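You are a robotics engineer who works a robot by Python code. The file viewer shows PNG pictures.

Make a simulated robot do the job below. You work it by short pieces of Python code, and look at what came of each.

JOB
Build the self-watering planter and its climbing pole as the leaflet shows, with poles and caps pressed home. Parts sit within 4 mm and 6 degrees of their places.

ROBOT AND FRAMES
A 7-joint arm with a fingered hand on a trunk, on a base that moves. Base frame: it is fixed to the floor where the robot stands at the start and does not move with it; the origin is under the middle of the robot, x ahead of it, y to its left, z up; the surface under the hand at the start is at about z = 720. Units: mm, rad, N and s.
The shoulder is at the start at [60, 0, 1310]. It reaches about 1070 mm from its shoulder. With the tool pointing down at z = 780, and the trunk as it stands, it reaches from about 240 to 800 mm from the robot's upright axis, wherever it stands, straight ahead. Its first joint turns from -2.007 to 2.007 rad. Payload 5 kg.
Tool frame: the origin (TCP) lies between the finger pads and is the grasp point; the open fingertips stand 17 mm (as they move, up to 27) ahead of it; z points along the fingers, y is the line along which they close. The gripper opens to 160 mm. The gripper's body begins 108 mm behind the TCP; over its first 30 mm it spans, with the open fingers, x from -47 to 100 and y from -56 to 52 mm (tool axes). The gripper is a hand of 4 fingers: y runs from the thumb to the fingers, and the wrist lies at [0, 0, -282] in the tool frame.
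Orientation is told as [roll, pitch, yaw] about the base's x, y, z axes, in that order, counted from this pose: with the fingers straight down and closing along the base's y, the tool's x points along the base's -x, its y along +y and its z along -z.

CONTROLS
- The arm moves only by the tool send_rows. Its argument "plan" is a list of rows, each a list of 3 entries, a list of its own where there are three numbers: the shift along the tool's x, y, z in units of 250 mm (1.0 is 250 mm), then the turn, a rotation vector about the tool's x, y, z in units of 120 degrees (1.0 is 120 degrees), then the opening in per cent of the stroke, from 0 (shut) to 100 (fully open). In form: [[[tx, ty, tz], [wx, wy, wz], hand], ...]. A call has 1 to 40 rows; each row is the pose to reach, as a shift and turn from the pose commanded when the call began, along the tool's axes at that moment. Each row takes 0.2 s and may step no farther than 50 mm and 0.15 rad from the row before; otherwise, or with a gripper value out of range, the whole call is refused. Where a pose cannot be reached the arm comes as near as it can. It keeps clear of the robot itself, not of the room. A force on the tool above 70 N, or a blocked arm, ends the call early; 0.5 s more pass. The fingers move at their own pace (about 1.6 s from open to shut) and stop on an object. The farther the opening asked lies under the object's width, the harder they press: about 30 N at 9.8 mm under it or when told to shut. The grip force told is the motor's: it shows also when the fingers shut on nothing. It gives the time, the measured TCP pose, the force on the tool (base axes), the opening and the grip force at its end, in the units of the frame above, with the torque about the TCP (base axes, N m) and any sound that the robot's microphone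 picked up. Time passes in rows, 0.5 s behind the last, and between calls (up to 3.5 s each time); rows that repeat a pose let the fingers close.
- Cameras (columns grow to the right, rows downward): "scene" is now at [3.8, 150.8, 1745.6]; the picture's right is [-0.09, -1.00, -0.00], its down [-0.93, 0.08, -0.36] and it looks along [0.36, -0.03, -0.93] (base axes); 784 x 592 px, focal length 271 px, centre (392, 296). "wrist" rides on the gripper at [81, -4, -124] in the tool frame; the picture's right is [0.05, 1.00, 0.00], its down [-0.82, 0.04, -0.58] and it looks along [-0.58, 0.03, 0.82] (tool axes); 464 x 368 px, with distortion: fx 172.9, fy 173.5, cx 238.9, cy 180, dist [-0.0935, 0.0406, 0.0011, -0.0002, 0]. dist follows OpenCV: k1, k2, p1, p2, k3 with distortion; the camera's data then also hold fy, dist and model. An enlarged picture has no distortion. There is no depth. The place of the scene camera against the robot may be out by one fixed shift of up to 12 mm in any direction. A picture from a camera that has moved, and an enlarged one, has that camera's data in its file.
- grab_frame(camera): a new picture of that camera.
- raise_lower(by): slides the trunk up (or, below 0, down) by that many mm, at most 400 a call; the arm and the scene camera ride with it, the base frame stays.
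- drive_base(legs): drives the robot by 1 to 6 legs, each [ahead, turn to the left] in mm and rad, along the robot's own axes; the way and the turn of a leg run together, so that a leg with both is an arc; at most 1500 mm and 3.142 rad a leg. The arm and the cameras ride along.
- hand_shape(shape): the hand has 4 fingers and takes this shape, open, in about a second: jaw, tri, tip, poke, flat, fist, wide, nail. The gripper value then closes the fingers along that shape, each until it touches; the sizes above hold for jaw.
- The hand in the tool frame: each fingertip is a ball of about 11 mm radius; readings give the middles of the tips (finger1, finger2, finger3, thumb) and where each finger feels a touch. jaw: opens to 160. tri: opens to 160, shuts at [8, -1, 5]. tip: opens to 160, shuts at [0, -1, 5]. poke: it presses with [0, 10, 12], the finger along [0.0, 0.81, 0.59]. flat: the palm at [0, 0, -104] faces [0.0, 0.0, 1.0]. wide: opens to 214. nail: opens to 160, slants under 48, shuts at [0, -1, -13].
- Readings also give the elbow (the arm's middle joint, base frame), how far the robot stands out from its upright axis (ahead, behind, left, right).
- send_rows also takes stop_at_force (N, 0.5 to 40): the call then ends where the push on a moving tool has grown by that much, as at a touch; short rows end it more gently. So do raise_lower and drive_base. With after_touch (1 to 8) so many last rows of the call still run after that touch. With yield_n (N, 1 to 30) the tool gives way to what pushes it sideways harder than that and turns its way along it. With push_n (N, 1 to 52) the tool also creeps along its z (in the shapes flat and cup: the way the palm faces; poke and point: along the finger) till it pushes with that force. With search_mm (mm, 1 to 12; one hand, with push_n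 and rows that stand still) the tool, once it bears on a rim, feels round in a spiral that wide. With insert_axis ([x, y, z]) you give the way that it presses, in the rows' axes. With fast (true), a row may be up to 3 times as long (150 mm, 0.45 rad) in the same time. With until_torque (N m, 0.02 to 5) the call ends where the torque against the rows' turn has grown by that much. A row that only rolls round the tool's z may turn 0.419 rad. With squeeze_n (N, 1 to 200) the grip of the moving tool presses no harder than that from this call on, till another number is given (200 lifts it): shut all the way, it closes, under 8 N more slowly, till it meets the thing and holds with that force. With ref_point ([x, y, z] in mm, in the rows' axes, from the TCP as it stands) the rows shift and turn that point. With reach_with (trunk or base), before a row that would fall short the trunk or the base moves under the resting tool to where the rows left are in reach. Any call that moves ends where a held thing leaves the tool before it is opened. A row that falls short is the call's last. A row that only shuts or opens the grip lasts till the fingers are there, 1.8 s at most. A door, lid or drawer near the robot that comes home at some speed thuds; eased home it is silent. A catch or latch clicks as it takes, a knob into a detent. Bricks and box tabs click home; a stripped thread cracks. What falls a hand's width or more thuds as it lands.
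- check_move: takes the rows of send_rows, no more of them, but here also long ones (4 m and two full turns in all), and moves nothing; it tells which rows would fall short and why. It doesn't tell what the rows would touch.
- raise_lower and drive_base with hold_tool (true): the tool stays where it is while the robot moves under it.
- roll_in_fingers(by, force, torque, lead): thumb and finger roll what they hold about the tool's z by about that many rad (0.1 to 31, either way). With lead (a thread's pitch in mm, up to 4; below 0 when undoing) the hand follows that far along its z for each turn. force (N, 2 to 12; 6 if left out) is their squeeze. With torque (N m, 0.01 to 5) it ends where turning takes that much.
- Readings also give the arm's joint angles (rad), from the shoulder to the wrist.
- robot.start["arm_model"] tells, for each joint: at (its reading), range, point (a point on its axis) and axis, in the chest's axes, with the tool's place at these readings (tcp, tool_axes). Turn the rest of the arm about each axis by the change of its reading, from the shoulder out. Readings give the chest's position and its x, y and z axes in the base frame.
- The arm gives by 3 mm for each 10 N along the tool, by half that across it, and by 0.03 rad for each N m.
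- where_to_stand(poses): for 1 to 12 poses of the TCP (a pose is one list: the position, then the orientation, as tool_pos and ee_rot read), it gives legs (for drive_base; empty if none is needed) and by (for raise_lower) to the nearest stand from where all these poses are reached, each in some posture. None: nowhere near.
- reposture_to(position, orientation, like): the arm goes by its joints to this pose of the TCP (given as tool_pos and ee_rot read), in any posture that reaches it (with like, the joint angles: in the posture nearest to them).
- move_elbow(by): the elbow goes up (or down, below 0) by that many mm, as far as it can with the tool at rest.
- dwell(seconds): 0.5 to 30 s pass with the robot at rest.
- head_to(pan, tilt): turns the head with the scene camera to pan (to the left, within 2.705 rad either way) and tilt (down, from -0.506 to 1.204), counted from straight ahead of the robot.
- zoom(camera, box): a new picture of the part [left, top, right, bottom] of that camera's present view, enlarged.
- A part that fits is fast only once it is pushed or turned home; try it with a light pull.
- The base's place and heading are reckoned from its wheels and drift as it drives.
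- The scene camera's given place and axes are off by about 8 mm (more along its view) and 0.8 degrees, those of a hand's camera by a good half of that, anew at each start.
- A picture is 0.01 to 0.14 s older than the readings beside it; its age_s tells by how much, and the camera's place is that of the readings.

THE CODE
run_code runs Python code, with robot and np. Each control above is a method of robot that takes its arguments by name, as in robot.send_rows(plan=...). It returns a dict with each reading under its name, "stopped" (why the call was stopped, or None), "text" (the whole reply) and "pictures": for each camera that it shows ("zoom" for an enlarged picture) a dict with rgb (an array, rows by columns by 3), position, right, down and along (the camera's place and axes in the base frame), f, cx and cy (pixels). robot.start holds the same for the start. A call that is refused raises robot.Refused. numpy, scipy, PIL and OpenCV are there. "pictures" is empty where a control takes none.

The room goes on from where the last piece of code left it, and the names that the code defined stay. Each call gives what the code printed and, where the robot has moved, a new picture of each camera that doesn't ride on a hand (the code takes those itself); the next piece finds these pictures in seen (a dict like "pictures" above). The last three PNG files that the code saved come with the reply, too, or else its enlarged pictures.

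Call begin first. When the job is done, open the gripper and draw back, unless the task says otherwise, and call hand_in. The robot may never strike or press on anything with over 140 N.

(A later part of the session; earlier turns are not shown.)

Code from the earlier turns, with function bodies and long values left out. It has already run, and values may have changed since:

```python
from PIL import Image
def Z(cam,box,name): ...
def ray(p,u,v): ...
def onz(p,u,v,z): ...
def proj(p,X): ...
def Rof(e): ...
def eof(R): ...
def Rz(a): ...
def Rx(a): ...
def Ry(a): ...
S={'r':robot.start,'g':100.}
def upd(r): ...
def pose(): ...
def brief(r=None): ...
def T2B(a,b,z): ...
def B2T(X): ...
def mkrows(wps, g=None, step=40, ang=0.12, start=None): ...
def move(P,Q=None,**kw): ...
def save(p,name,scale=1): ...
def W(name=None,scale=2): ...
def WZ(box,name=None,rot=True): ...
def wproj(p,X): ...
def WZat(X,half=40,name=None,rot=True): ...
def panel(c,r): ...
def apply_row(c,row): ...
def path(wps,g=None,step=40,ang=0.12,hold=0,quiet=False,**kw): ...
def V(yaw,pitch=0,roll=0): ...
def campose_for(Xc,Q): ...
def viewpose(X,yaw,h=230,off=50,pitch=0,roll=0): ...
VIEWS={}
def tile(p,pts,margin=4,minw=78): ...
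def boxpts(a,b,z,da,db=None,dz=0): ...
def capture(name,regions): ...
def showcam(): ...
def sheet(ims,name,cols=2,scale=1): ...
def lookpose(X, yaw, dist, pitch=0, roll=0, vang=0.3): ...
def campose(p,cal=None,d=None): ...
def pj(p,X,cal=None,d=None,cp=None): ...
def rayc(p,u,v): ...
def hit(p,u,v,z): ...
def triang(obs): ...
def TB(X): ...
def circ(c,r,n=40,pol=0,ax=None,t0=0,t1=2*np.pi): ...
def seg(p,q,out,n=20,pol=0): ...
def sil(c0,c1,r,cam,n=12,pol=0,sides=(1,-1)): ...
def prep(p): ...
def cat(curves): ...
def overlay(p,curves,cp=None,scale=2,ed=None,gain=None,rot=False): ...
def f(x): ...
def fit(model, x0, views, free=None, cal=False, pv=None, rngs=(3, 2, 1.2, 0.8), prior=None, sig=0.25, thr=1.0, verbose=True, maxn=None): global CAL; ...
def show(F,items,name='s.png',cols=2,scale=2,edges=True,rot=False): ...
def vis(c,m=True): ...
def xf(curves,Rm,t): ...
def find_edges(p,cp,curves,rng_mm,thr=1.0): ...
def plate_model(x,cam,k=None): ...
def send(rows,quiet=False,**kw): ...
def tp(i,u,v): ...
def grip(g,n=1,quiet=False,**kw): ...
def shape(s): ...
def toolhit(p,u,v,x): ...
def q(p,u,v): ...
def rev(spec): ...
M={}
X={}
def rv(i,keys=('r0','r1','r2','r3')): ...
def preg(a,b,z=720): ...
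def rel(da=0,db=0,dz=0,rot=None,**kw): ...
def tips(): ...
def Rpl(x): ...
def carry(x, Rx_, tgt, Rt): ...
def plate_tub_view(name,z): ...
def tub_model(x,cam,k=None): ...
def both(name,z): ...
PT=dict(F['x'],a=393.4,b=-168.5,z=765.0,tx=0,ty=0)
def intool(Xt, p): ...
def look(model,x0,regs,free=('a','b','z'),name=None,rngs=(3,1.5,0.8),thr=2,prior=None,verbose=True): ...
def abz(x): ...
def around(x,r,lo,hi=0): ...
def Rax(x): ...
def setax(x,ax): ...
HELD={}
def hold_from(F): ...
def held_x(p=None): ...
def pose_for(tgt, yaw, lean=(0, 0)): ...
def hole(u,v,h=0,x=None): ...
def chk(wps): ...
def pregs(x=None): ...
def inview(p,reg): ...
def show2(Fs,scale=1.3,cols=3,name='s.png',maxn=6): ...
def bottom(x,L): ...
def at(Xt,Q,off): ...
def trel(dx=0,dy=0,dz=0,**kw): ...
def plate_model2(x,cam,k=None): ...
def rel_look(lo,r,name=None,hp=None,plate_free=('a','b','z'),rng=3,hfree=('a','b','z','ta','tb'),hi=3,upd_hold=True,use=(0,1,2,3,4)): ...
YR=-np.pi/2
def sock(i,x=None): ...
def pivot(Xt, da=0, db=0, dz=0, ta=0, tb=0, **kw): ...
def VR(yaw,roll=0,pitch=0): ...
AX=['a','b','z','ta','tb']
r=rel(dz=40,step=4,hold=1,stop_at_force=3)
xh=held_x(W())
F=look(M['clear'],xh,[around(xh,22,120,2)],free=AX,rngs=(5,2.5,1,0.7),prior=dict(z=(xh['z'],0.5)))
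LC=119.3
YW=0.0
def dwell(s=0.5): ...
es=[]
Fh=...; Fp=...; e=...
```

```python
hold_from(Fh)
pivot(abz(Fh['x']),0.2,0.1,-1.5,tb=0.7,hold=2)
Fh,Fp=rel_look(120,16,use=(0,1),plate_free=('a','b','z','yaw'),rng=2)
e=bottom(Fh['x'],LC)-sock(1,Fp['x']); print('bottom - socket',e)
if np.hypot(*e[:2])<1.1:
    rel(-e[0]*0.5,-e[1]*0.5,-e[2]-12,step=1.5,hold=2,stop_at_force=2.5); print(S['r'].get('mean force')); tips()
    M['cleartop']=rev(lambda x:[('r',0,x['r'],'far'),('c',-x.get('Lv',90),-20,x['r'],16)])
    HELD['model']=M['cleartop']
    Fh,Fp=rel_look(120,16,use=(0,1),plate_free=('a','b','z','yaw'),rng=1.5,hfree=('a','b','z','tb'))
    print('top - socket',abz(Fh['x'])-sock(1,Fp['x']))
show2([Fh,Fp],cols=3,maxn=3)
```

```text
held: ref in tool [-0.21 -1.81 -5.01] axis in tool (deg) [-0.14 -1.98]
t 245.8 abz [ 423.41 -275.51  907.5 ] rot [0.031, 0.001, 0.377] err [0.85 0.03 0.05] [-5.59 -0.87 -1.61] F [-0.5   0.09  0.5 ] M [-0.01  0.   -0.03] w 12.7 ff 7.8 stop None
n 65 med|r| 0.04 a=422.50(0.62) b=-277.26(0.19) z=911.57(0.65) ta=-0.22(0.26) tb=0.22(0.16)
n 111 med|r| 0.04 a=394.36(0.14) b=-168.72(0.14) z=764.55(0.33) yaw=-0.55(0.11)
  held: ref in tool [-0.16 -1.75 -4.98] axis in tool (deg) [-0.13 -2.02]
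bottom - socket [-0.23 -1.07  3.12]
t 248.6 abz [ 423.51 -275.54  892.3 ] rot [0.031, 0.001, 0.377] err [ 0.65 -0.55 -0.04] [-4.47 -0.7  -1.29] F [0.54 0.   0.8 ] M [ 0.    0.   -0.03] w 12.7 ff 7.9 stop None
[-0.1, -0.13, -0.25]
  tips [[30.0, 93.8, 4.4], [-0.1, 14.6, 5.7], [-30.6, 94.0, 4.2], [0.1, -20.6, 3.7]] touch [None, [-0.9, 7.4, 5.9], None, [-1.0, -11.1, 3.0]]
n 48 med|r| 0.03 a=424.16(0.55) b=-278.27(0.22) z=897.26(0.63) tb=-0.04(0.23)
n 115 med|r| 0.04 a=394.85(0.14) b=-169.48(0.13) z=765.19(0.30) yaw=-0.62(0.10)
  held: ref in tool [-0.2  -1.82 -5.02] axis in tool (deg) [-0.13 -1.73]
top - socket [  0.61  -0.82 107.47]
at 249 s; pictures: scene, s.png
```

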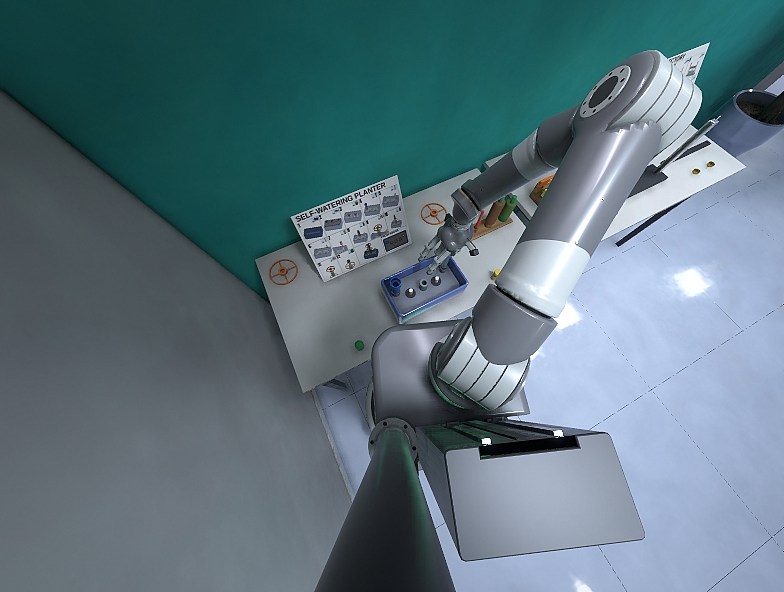

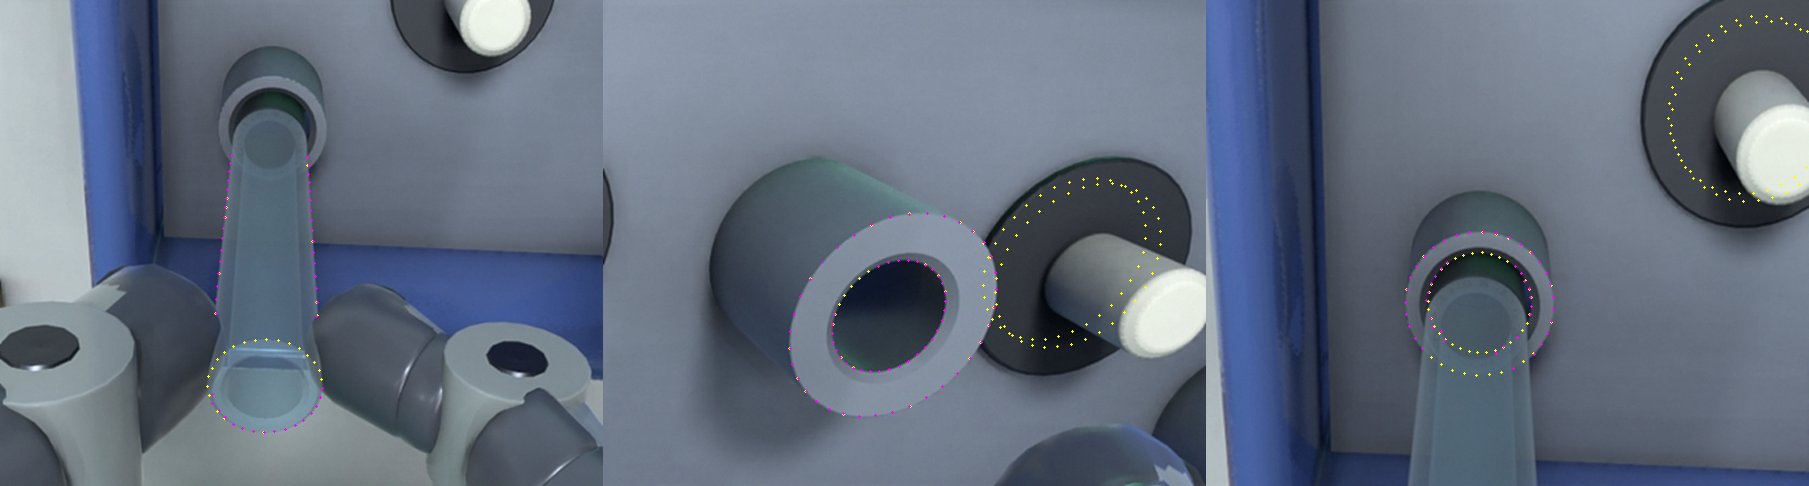

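```python
rel(-0.5,0.6,-3,quiet=True,stop_at_force=3)
r=rel(0,0,-47,step=2,hold=2,stop_at_force=3); tips()
HELD['x']['Lv']=55
Fh,Fp=rel_look(70,16,use=(0,1),plate_free=('a','b','z','yaw'),rng=1.5,hfree=('a','b','z','tb'))
print('top - socket',abz(Fh['x'])-sock(1,Fp['x']))
show2([Fh,Fp],cols=3,maxn=3)
```

```text
t 254.7 abz [ 423.02 -275.13  846.  ] rot [0.031, 0.001, 0.377] err [ 0.38 -0.63  3.61] [-2.86 -0.45 -0.82] F [-0.19 -0.46  0.5 ] M [-0.02 -0.01  0.02] w 12.8 ff 8.1 stop stopped in row 24: the force on the tool changed by as much as was asked; the commanded pose now lies on the row's line, as far along as the tool got
   >> stopped in row 24: the force on the tool changed by as much as was asked; the commanded pose now lies on the row's line, as far along as the tool got
  tips [[30.0, 93.8, 4.4], [-0.3, 13.6, 6.3], [-30.6, 94.0, 4.2], [0.1, -20.6, 3.7]] touch [None, [-1.2, 6.7, 6.0], None, [-0.1, -12.2, 4.8]]
n 48 med|r| 0.04 a=422.46(0.55) b=-275.28(0.23) z=850.00(0.63) tb=-0.01(0.36)
n 86 med|r| 0.07 a=392.87(0.16) b=-167.96(0.14) z=764.11(0.27) yaw=-0.52(0.13)
  held: ref in tool [-0.49 -1.89 -5.12] axis in tool (deg) [-0.13 -1.88]
top - socket [ 0.69  0.6  61.29]
at 255 s; pictures: scene, s.png
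```

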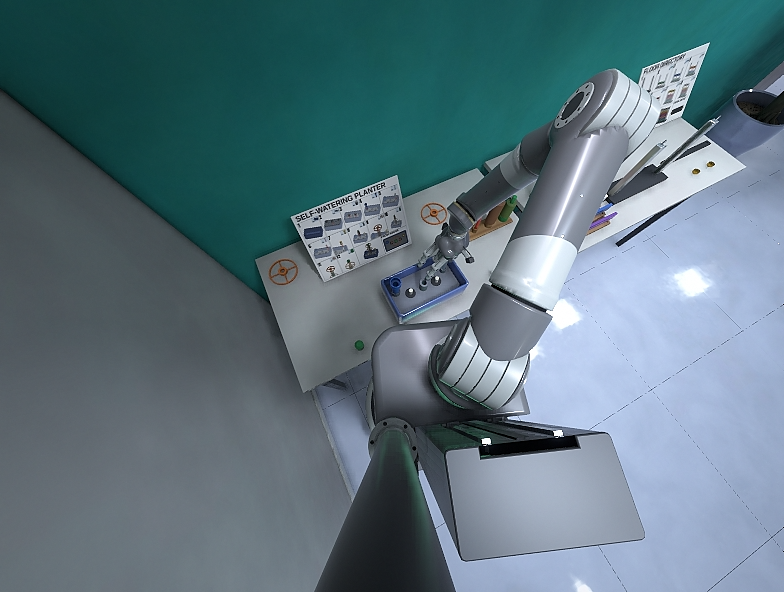

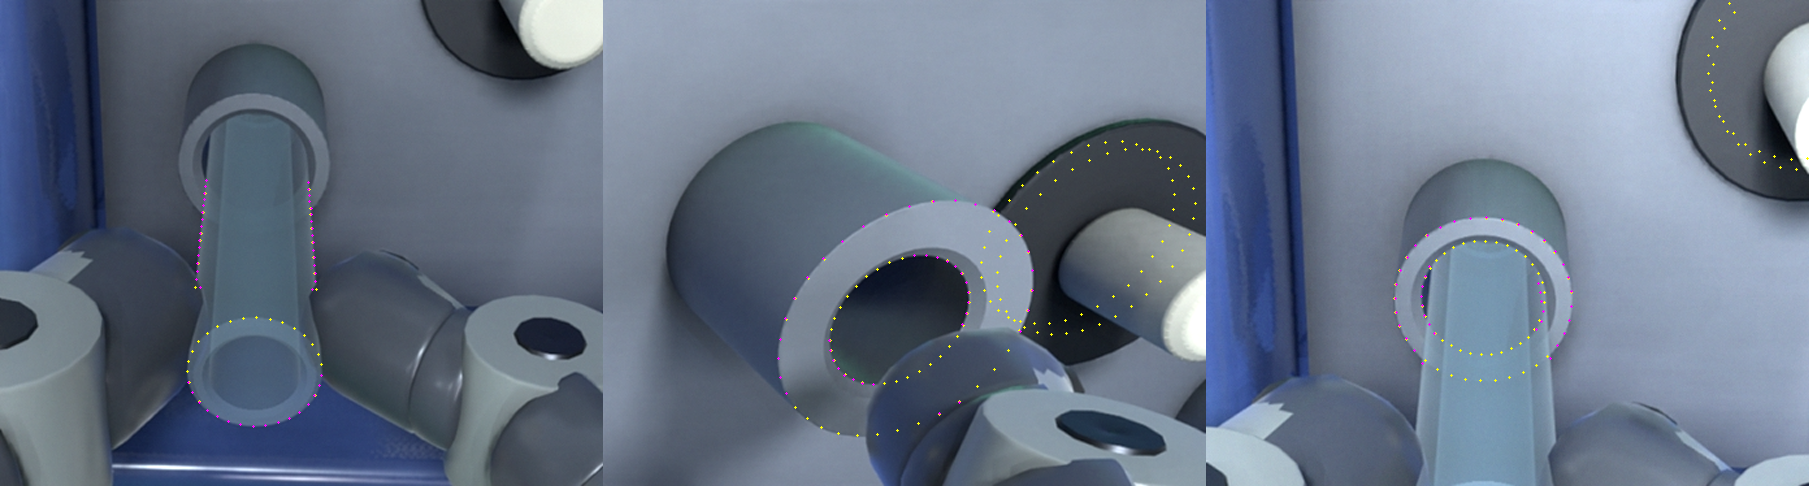

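```python
rel(dz=-1.5,hold=3); print(S['r'].get('mean force')); rel(dz=1.0,quiet=True)
grip(25,2); rel(dz=30,step=10,stop_at_force=3,quiet=True); 
xt=dict(Fh['x'],ri=6.2,Lv=50,ta=0,tb=0)
M['mouth']=rev(lambda x:[('r',0,x['r'],'all'),('r',0,x['ri'],'all'),('c',-x.get('Lv',50),-3,x['r'],16)])
vs={}
move(T2B(415,-276,890),V(0),hold=1); vs['m0']=capture('m0',[around(xt,14,62,2)]+pregs()[:2])['tiles']
move(T2B(422,-268,895),V(-1.2),hold=1); vs['m1']=capture('m1',[around(xt,14,62,2)]+pregs()[:2])['tiles']
F=fit(M['mouth'],xt,{k:t[:1] for k,t in vs.items()},free=['a','b','z','r','ri','ta','tb'],pv=(0.8,0.0012),rngs=(2,1.2,0.6),thr=1.2,prior=dict(z=(850.9,0.5),r=(8.8,0.1)))
X['mouth']=dict(F['x']); show(F,[('m0',0),('m1',0)])
```

```text
t 255.5 abz [ 423.12 -275.17  845.7 ] rot [0.031, 0.001, 0.377] err [ 0.09 -0.04  1.2 ] [0. 0. 0.] F [-0.37 -0.93  4.  ] M [0. 0. 0.] w 12.8 ff 7.5 stop None
[-0.11, -0.32, 2.68]
t 257.7 abz [ 422.28 -276.45  844.9 ] rot [0.031, 0.001, 0.377] err [-0.74 -1.32 -0.6 ] [0. 0. 0.] F [-0.06  0.13 -0.3 ] M [-0.03 -0.01 -0.01] w 38.2 ff 0.1 stop None
t 260.2 abz [ 415.47 -274.38  890.5 ] rot [0.002, -0.003, 0.385] err [0.47 1.62 0.5 ] [ 2.98 -2.04  5.  ] F [ 0.67  0.06 -0.2 ] M [-0.04 -0.    0.01] w 38.2 ff 0.1 stop None
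t 262.7 abz [ 421.53 -268.62  893.9 ] rot [0.004, 0.002, -0.823] err [-0.47 -0.62 -1.1 ] [ 4.19 -1.57 -3.  ] F [ 0.28 -0.65  0.1 ] M [ 0.01 -0.02  0.01] w 38.2 ff 0.1 stop None
n 187 med|r| 0.04 a=422.48(0.66) b=-276.41(0.63) z=850.89(0.48) r=8.84(0.06) ri=6.13(0.10) ta=-0.03(0.35) tb=0.05(0.31)
at 263 s; pictures: scene, s.png
```

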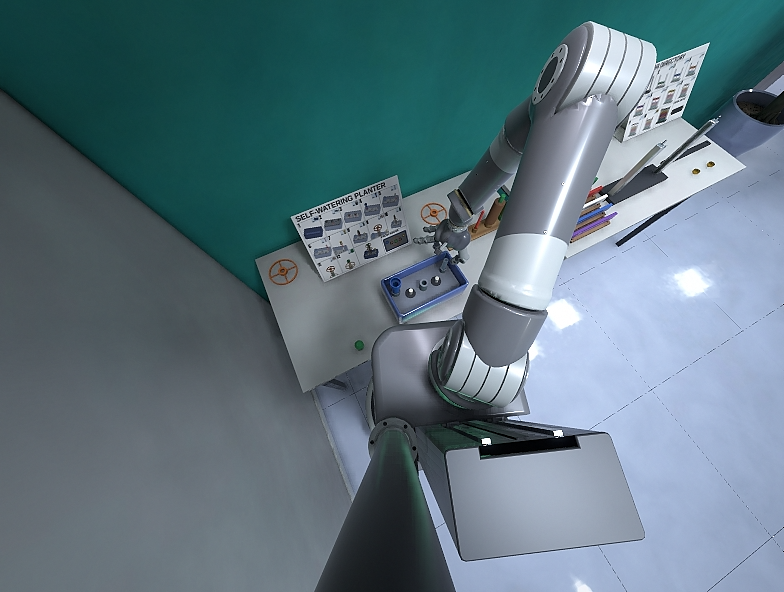

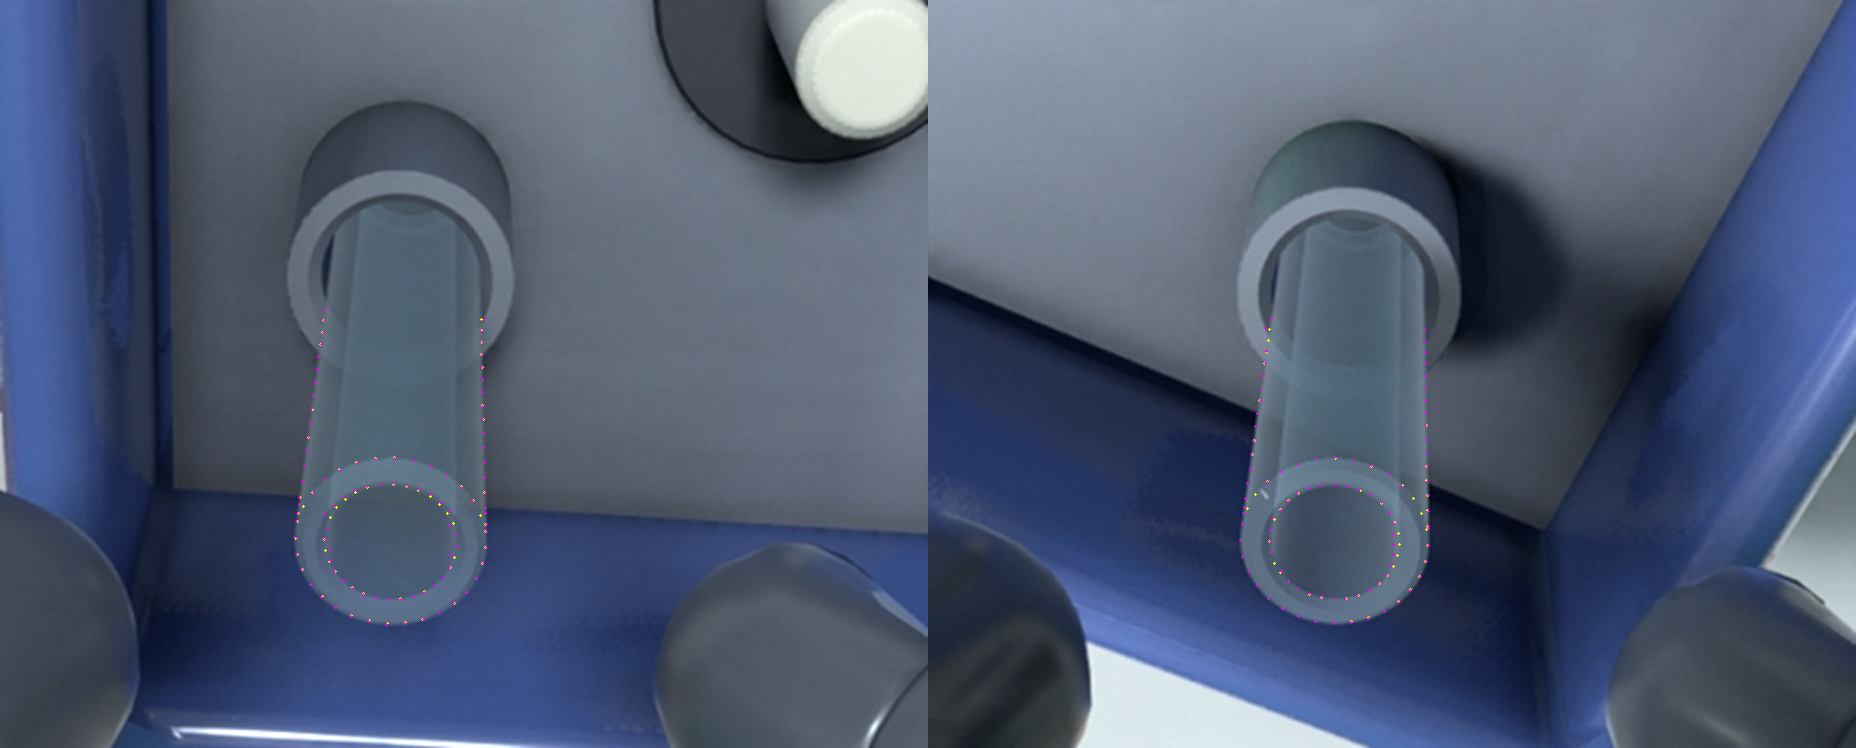

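```python
Qg=VR(YR,0.04)
xr=dict(X['red'],a=539.3,b=-519.8,ta=0,tb=0)
grip(21,1,quiet=True)
path([(T2B(430,-290,940),V(-1.3)),at(abz(xr),Qg,[0,0,90]),at(abz(xr),Qg,[0,0,30])],step=30,hold=1); print(S['r']['joint angles'])
F=look(M['red'],xr,[around(xr,10,120,2)],free=['a','b','z','tb','ta'],rngs=(3,2,1,0.7),prior=dict(z=(867.7,0.7),tb=(0,0.5)))
it=intool(abz(F['x']),F['p']); print('in tool',it)
trel(it[0],it[1]+1.2,it[2]+1.5,step=5,hold=1,stop_at_force=2.5)
xr=F['x']
for i in range(3):
    F=look(M['red'],xr,[around(xr,16,120,2)],free=['a','b','z','tb','ta'],rngs=(3,2,1,0.7),prior=dict(z=(867.7,0.7),tb=(0,0.5)))
    it=intool(abz(F['x']),F['p']); print('in tool',it)
    if abs(it[0])>0.6 or abs(it[1]+1.2)>0.8 or abs(it[2]+1.5)>1.2: trel(it[0]*0.8,(it[1]+1.2)*0.8,(it[2]+1.5)*0.6,hold=2)
    else: break
show2([F],cols=1,scale=2)
```

```text
t 267.1 abz [ 538.97 -518.93  897.6 ] rot [0.04, 0.001, -1.192] err [ 0.86  0.87 -0.13] [ 0.93  0.37 -1.2 ] F [ 0.41  1.02 -0.5 ] M [0.02 0.   0.01] w 33.2 ff 0.1 stop None
[0.625, 1.216, 0.354, 1.148, -0.668, 0.953, -0.845]
n 63 med|r| 0.08 a=538.13(0.18) b=-520.17(0.48) z=867.79(0.68) tb=-0.06(0.48) ta=-0.08(0.18)
in tool [-1.21 -1.68 29.6 ]
t 268.9 abz [ 539.91 -519.53  866.  ] rot [0.04, 0.001, -1.192] err [ 0.88  1.3  -0.61] [ 0.74  0.3  -0.96] F [0.15 0.37 0.9 ] M [ 0.   -0.02  0.01] w 33.2 ff 0.0 stop None
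n 63 med|r| 0.15 a=536.92(0.19) b=-520.10(0.57) z=867.70(0.68) tb=0.02(0.48) ta=0.02(0.18)
in tool [ 0.39 -1.09 -2.45]
at 269 s; pictures: scene, s.png
```

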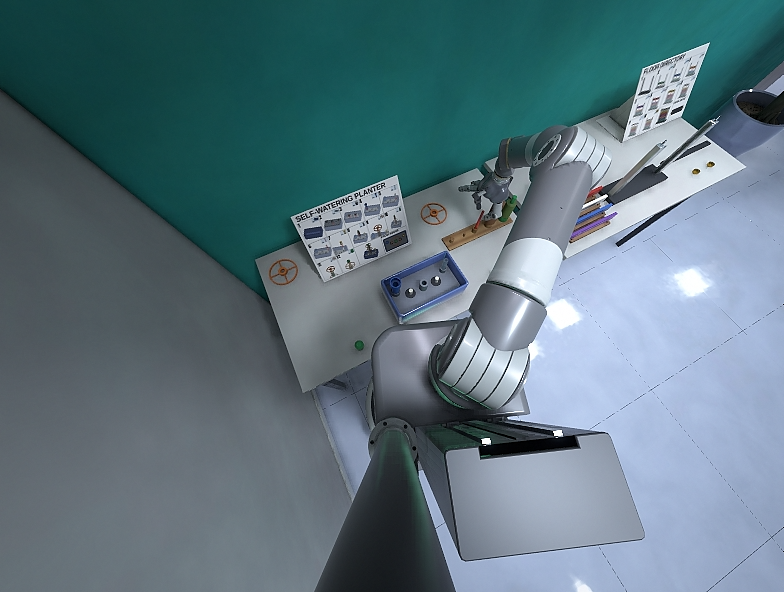

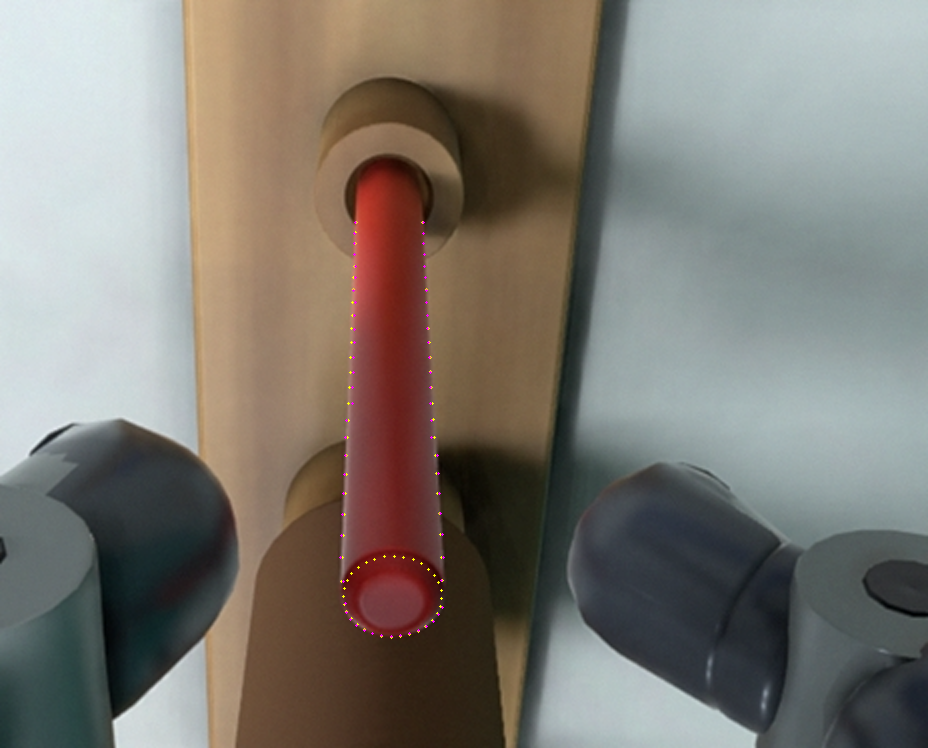

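```python
grip(0,10,squeeze_n=6); tips()
if S['r']['finger_force']<4: grip(0,5); tips()
F=look(M['red'],F['x'],[around(xr,16,120,2)],free=AX,rngs=(3,2,1,0.7),prior=dict(z=(F['x']['z'],0.7),tb=(0,0.7))); hold_from(F)
r=rel(dz=36,step=4,hold=1,stop_at_force=3); tips()
M['red2']=rev(lambda x:[('r',-0.8,x['r']-0.1,'far'),('c',-x['L']+4,-18,x['r'],24),('r',-x['L']+0.8,x['r']-0.1,'near')])
xh=held_x(W()); xh['L']=137.0
F=look(M['red2'],xh,[around(xh,16,137,2)],free=AX,rngs=(5,2.5,1,0.7),prior=dict(z=(xh['z'],0.7))); hold_from(F)
show2([F],cols=1,scale=2)
```

```text
t 272.3 abz [ 539.78 -519.58  866.3 ] rot [0.04, 0.001, -1.192] err [ 0.57  0.99 -0.19] [ 0.59  0.24 -0.77] F [0.04 0.09 0.6 ] M [-0.03  0.01  0.  ] w 5.6 ff 5.9 stop None
  tips [[30.7, 95.0, 4.1], [1.0, 14.7, 6.8], [-30.8, 96.7, 3.7], [0.1, -13.9, 3.7]] touch [None, [0.5, 6.4, 6.1], None, [-0.2, -4.2, 5.1]]
n 62 med|r| 0.07 a=539.70(0.20) b=-520.44(0.57) z=867.69(0.68) ta=1.66(0.19) tb=0.01(0.65)
  held: ref in tool [ 0.15  1.83 -1.96] axis in tool (deg) [-0.05 -4.01]
t 274.6 abz [ 539.15 -520.62  902.5 ] rot [0.04, 0.001, -1.19] err [-0.17 -0.25  0.05] [0.48 0.19 1.38] F [-0.91  0.15 -0.5 ] M [-0.05 -0.04  0.  ] w 5.6 ff 6.1 stop None
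  tips [[30.7, 95.0, 4.1], [1.0, 14.7, 6.8], [-30.8, 96.7, 3.7], [0.1, -13.9, 3.7]] touch [None, [0.1, 6.8, 5.8], None, [-1.0, -4.6, 4.8]]
n 77 med|r| 0.09 a=541.70(0.20) b=-519.99(0.59) z=903.94(0.69) ta=1.64(0.12) tb=-0.08(0.20)
  held: ref in tool [ 0.1   1.77 -2.02] axis in tool (deg) [ 0.04 -3.99]
at 275 s; pictures: scene, s.png
```

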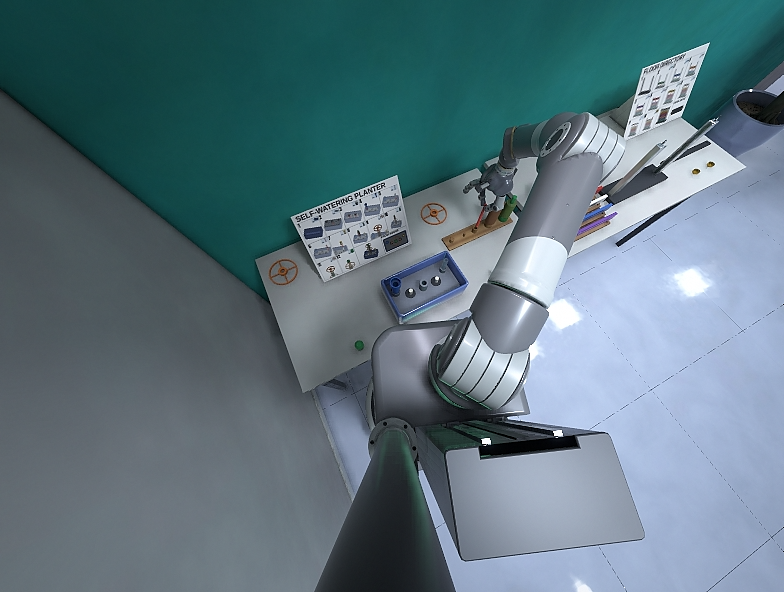

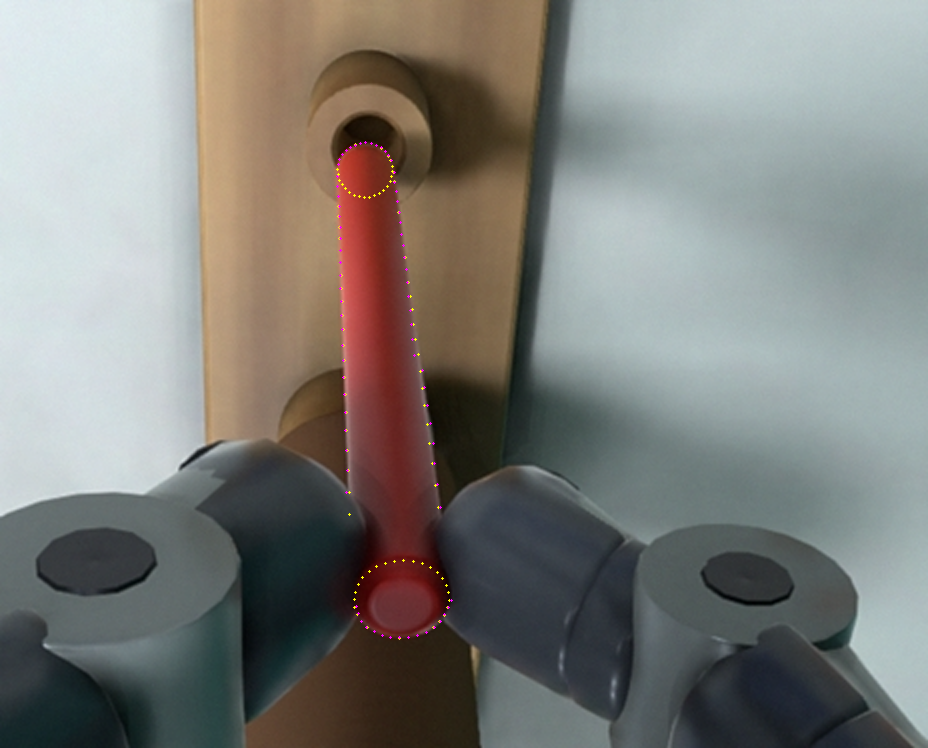

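```python
LR=137.0; YW=0.0; xm=dict(X['mouth'],r=8.84,ri=6.13,ta=0,tb=0)
rel(dz=125,step=20,quiet=True)
path([pose_for([480,-400,1030],-0.8),pose_for(abz(xm)+[0,0,LR+42],YW)],step=25,ang=0.09,quiet=True)
move(*pose_for(abz(xm)+[0,0,LR+18],YW),step=12,hold=2); print(S['r']['joint angles']); tips()
PT['hide']=(0,1,2,3,4,5,8,10)
def tgt_look(model,xt,regs,lo,r,rng=2,hfree=AX,tfree=('a','b'),use=(0,1,2),hp=None,trng=2,thr=1.2,hi=3,extra=None):
    name='v%d'%len(VIEWS); p=W(); xh=held_x(p)
    pre=[g for i,g in enumerate(pregs()) if i in use and inview(p,g)]
    v=capture(name,[around(xh,r,lo,hi)]+regs+pre); n=len(regs); T_=v['tiles']
    pr=dict(z=(xh['z'],0.5)); pr.update(hp or {})
    Fh=fit(HELD['model'],xh,{name:T_[:1]+(T_[1:1+n] if extra else [])},free=list(hfree),rngs=(rng,1.2,0.7),thr=2,prior={k:w for k,w in pr.items() if k in hfree}); Fh['p']=T_[0]; Fh['name']=name
    Fp=fit(plate_model2,PT,{name:T_[1+n:]},free=['a','b','z','yaw'],rngs=(3,1.5,0.8),thr=2.5,prior=dict(z=(PT['z'],1.0),yaw=(PT['yaw'],0.2))); Fp['name']=name
    d=abz(Fp['x'])-abz(PT); x0=dict(xt); x0['a'],x0['b'],x0['z']=abz(xt)+d
    Ft=fit(model,x0,{name:T_[1:1+n]},free=list(tfree),rngs=(trng,1.2,0.6),thr=thr); Ft['name']=name
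    print('  target in plate terms',abz(Ft['x'])-d)
    hold_from(Fh); return Fh,Ft,Fp
M['mouth2']=rev(lambda x:[('r',0,x['r'],'near'),('r',0,x['ri'],'near'),('c',-x.get('Lv',50),-3,x['r'],16)])
Fh,Ft,Fp=tgt_look(M['mouth2'],xm,[around(xm,12,50,20)],137,12,rng=4)
e=bottom(Fh['x'],LR)-abz(Ft['x']); print('bottom - mouth',e)
show2([Fh,Ft,Fp],cols=3,maxn=3)
```

```text
t 281.5 abz [ 422.21 -277.72 1002.8 ] rot [0.07, 0.0, 0.381] err [-0.37  0.32 -0.94] [0.06 0.82 1.03] F [ 0.61  0.19 -0.8 ] M [ 0.    0.01 -0.01] w 5.6 ff 6.0 stop None
[0.88, 0.717, 0.724, 2.091, -0.895, 0.747, -1.824]
  tips [[30.7, 95.0, 4.1], [1.0, 14.7, 6.8], [-30.8, 96.7, 3.7], [0.1, -13.9, 3.7]] touch [None, [0.2, 6.5, 6.6], None, [-0.3, -4.3, 4.9]]
n 77 med|r| 0.04 a=420.91(0.47) b=-275.82(0.18) z=1005.54(0.49) ta=-0.03(0.18) tb=0.03(0.11)
n 158 med|r| 0.04 a=393.26(0.10) b=-168.89(0.14) z=765.36(0.34) yaw=-0.61(0.06)
n 55 med|r| 0.18 a=421.49(0.23) b=-276.35(0.13)
  target in plate terms [ 421.43 -276.76  850.89]
  held: ref in tool [ 0.35  1.87 -2.04] axis in tool (deg) [-0.21 -4.01]
bottom - mouth [-0.5   0.47 17.29]
at 282 s; pictures: scene, s.png
```

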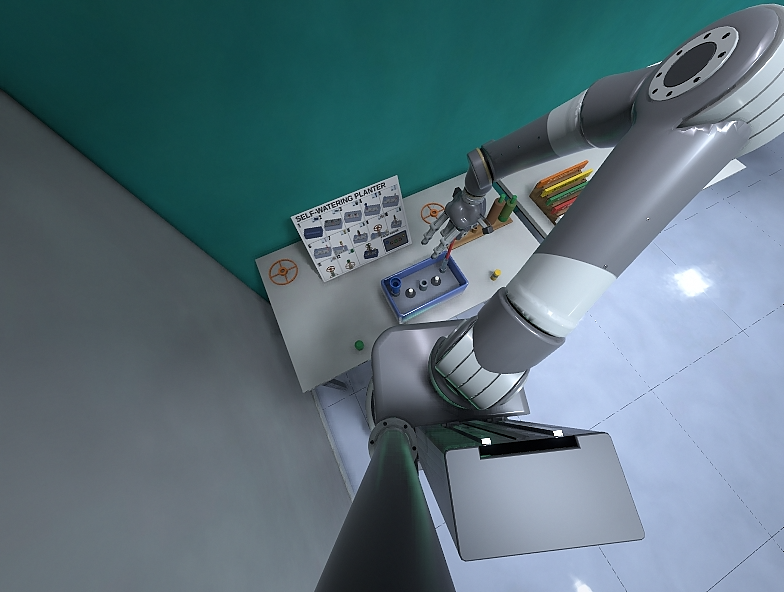

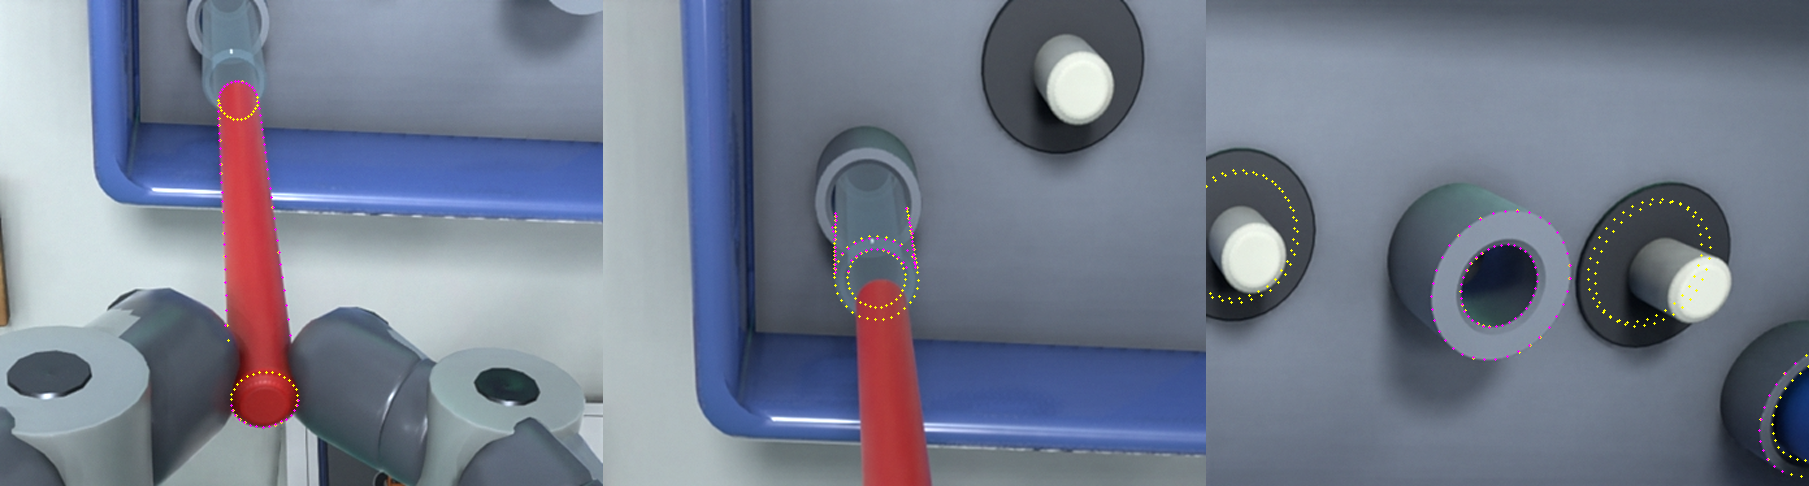

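```python
rel(0.8,-0.4,-e[2]+10,step=5,quiet=True); rel(dz=-7,step=2.5,hold=2,stop_at_force=1.5)
Fh,Ft,Fp=tgt_look(M['mouth2'],xm,[around(xm,12,50,20)],137,12,rng=3,trng=1.5)
e=bottom(Fh['x'],LR)-abz(Ft['x']); print('bottom - mouth',e)
show2([Fh,Ft],cols=2,maxn=2,scale=1.7)
def SZ(Xt,name='z1.png',hw=65,crop=None):
    sc=robot.grab_frame(camera='scene')['pictures']['scene']; u,v=proj(sc,TB(Xt)); hh=hw*592/784
    p=robot.zoom(camera='scene',box=[int(u-hw),int(v-hh),int(u+hw),int(v+hh)])['pictures']['zoom']
    im=Image.fromarray(p['rgb'])
    if crop:
        u,v=proj(p,TB(Xt)); im=im.crop((int(u-crop),int(v-crop*0.75),int(u+crop),int(v+crop*0.75))).resize((800,600),Image.LANCZOS)
    if name: im.save(name)
    return p
SZ(abz(xm),crop=130);
```

```text
t 283.6 abz [ 422.9  -278.96  989.5 ] rot [0.072, 0.001, 0.383] err [-0.15 -0.39  0.25] [2.04 1.97 2.25] F [0.45 0.04 0.5 ] M [-0.01 -0.04  0.01] w 5.6 ff 5.6 stop None
n 77 med|r| 0.04 a=422.89(0.47) b=-275.56(0.18) z=992.56(0.49) ta=-0.15(0.18) tb=0.10(0.11)
n 157 med|r| 0.05 a=394.07(0.10) b=-168.37(0.15) z=765.98(0.34) yaw=-0.51(0.06)
n 52 med|r| 0.22 a=422.67(0.26) b=-275.74(0.14)
  target in plate terms [ 421.8  -276.67  850.89]
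  held: ref in tool [ 0.39  1.86 -2.07] axis in tool (deg) [-0.24 -4.  ]
bottom - mouth [ 0.56 -0.07  3.7 ]
at 284 s; pictures: scene, s.png, z1.png
```

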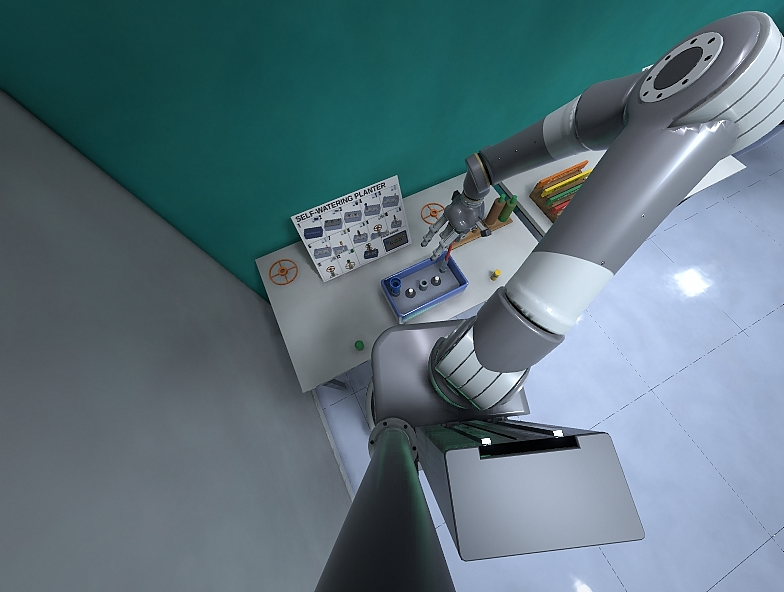

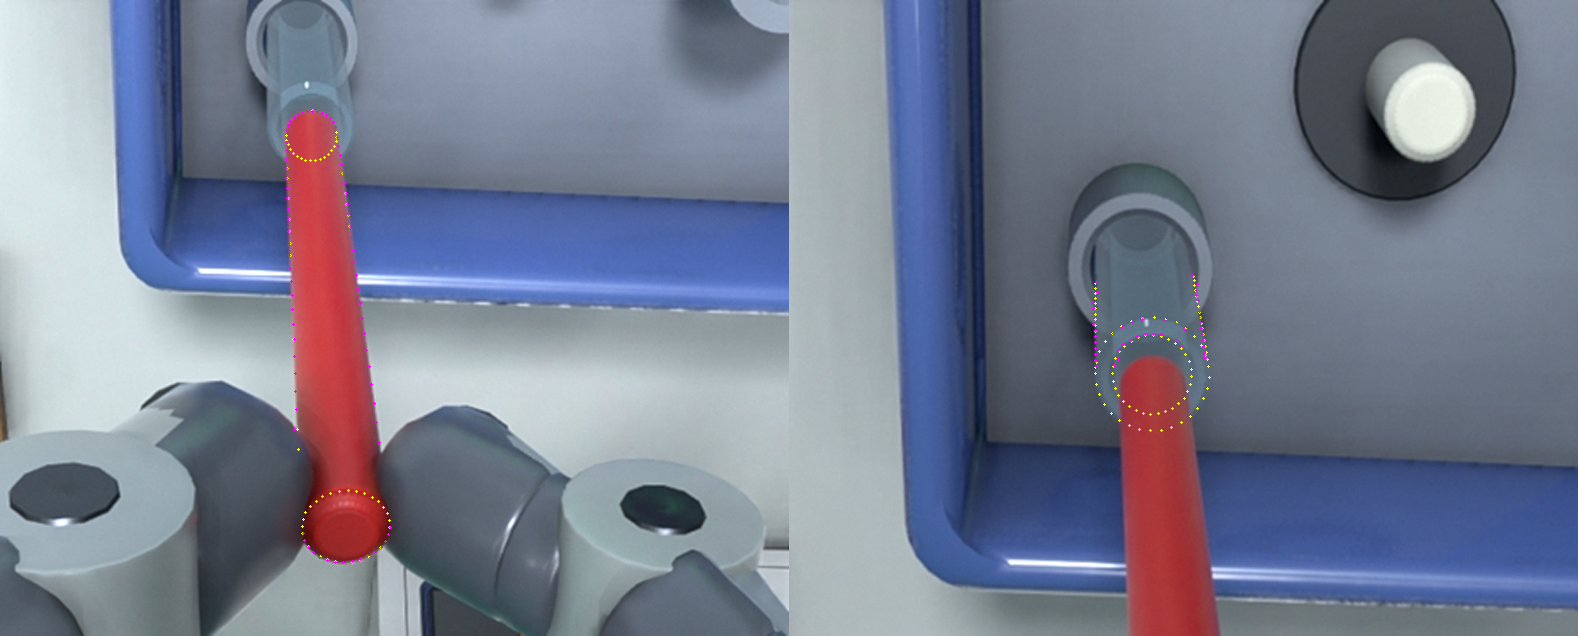

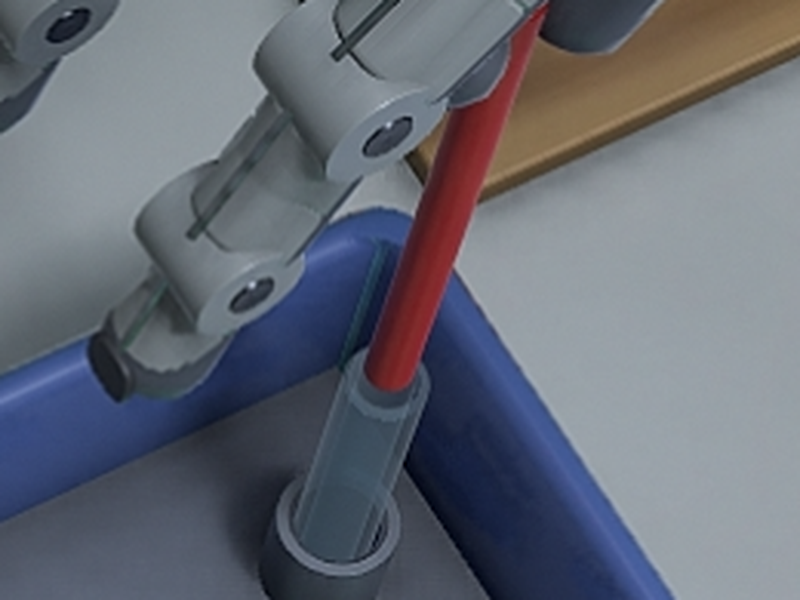

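```python
r=rel(-0.2,0,-22,step=1.5,hold=2,stop_at_force=2); tips(); print(S['r'].get('mean force'))
HELD['model']=M['red']; HELD['x']['Lv']=100
xh=held_x(W()); F=look(M['red'],xh,[around(xh,14,137,2)],free=['a','b','z','tb'],rngs=(2,1,0.7),prior=dict(z=(xh['z'],0.7))); hold_from(F)
show2([F],cols=1,scale=1.7); SZ(abz(xm),crop=130);
```

```text
t 287.1 abz [ 423.58 -278.59  968.1 ] rot [0.072, 0.001, 0.383] err [0.77 0.06 0.8 ] [1.63 1.58 1.8 ] F [ 0.28 -0.11 -0.3 ] M [ 0.01 -0.   -0.03] w 5.6 ff 6.4 stop None
  tips [[30.7, 95.0, 4.1], [1.0, 14.7, 6.8], [-30.8, 96.7, 3.7], [0.1, -13.9, 3.7]] touch [None, [-1.3, 7.0, 6.2], None, [0.4, -3.3, 5.5]]
[0.31, -0.39, -0.35]
n 63 med|r| 0.08 a=422.69(0.56) b=-276.58(0.18) z=969.68(0.67) tb=-0.03(0.18)
  held: ref in tool [ 0.51  1.85 -2.12] axis in tool (deg) [-0.24 -4.01]
at 287 s; pictures: scene, s.png, z1.png
```

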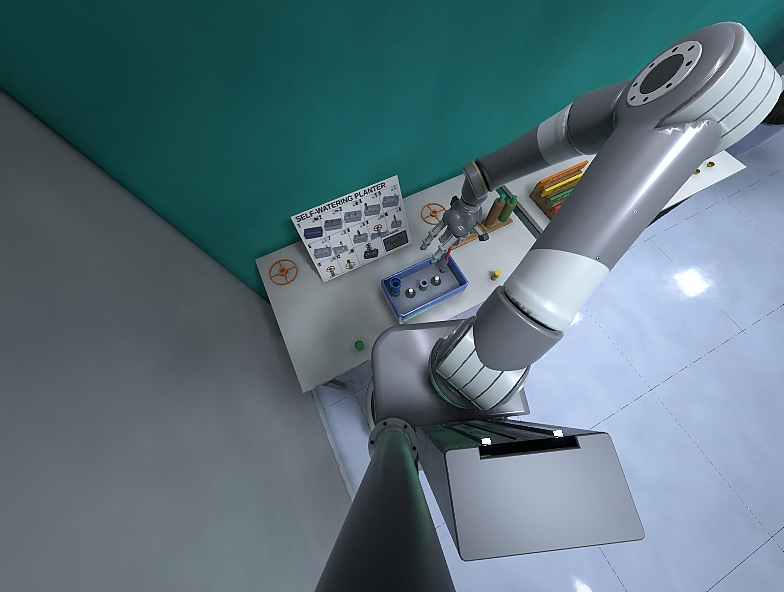

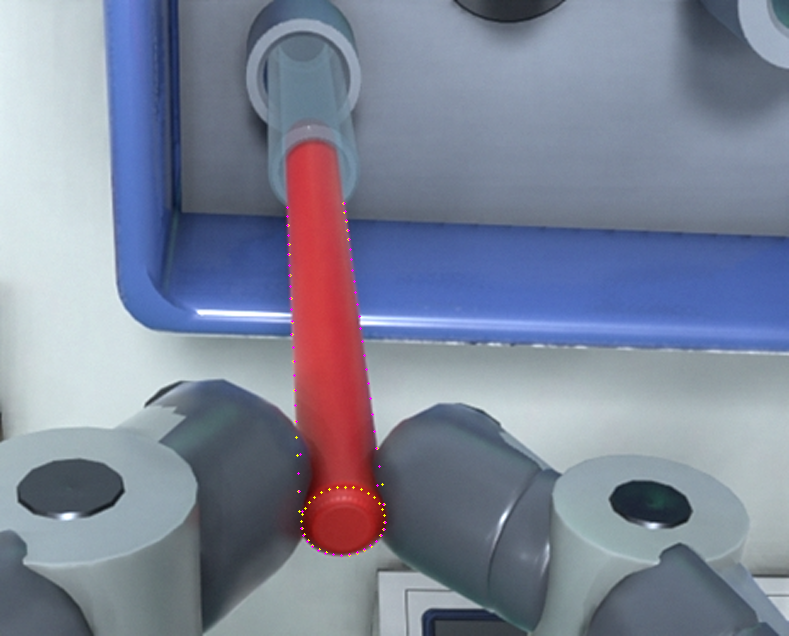

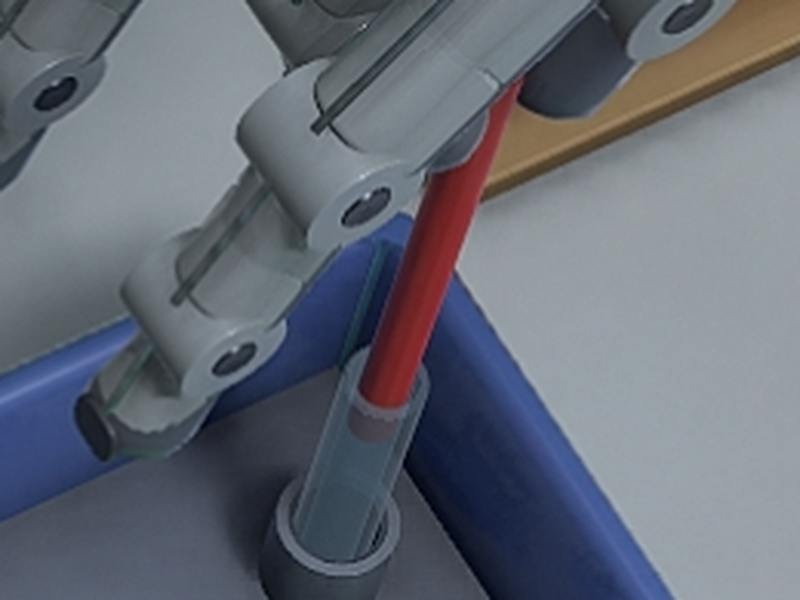

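```python
r=rel(0,0,-92,step=4,hold=1,stop_at_force=2.5); tips()
if not r['stopped']: r=rel(0,0,-10,step=1,hold=2,stop_at_force=2); tips()
HELD['x']['Lv']=16
name='v%d'%len(VIEWS); p=W(); xh=held_x(p); v=capture(name,[around(xh,16,60,2)]+pregs()[:2])
Fp=fit(plate_model2,PT,{name:v['tiles'][1:]},free=['a','b','z','yaw'],rngs=(3,1.5,0.8),thr=2.5,prior=dict(z=(PT['z'],1.0),yaw=(PT['yaw'],0.2)))
print('rod top - socket',abz(xh)-sock(1,Fp['x']))
sheet([overlay(v['tiles'][0],M['red'](xh,B2T(campose(p)[0])),scale=1.7)],'s.png',1)
```

```text
t 292.1 abz [ 423.79 -277.81  876.5 ] rot [0.07, 0.004, 0.385] err [0.82 0.83 1.04] [-1.67  3.3   3.44] F [ 0.11  0.28 -0.1 ] M [0.   0.03 0.  ] w 5.7 ff 5.8 stop None
  tips [[30.7, 95.0, 4.1], [1.0, 14.7, 6.8], [-30.2, 95.3, 5.1], [0.1, -13.9, 3.7]] touch [None, [-1.2, 5.3, 5.4], None, [0.1, -3.7, 5.5]]
t 294.8 abz [ 422.67 -278.44  866.9 ] rot [0.068, 0.002, 0.382] err [-0.46  0.03  1.23] [-2.44  0.04 -0.24] F [-0.87  0.78  1.2 ] M [0.05 0.04 0.02] w 5.4 ff 5.7 stop stopped in row 11: the force on the tool changed by as much as was asked; the commanded pose now lies on the row's line, as far along as the tool got
   >> stopped in row 11: the force on the tool changed by as much as was asked; the commanded pose now lies on the row's line, as far along as the tool got
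  tips [[30.7, 95.0, 4.1], [1.0, 14.7, 6.8], [-30.2, 95.3, 5.1], [0.1, -13.9, 3.7]] touch [None, [-1.3, 6.2, 6.2], None, [0.0, -2.9, 5.4]]
n 92 med|r| 0.04 a=393.85(0.14) b=-168.77(0.17) z=765.11(0.30) yaw=-0.58(0.10)
rod top - socket [-0.78  0.11 79.75]
at 295 s; pictures: scene, s.png
```

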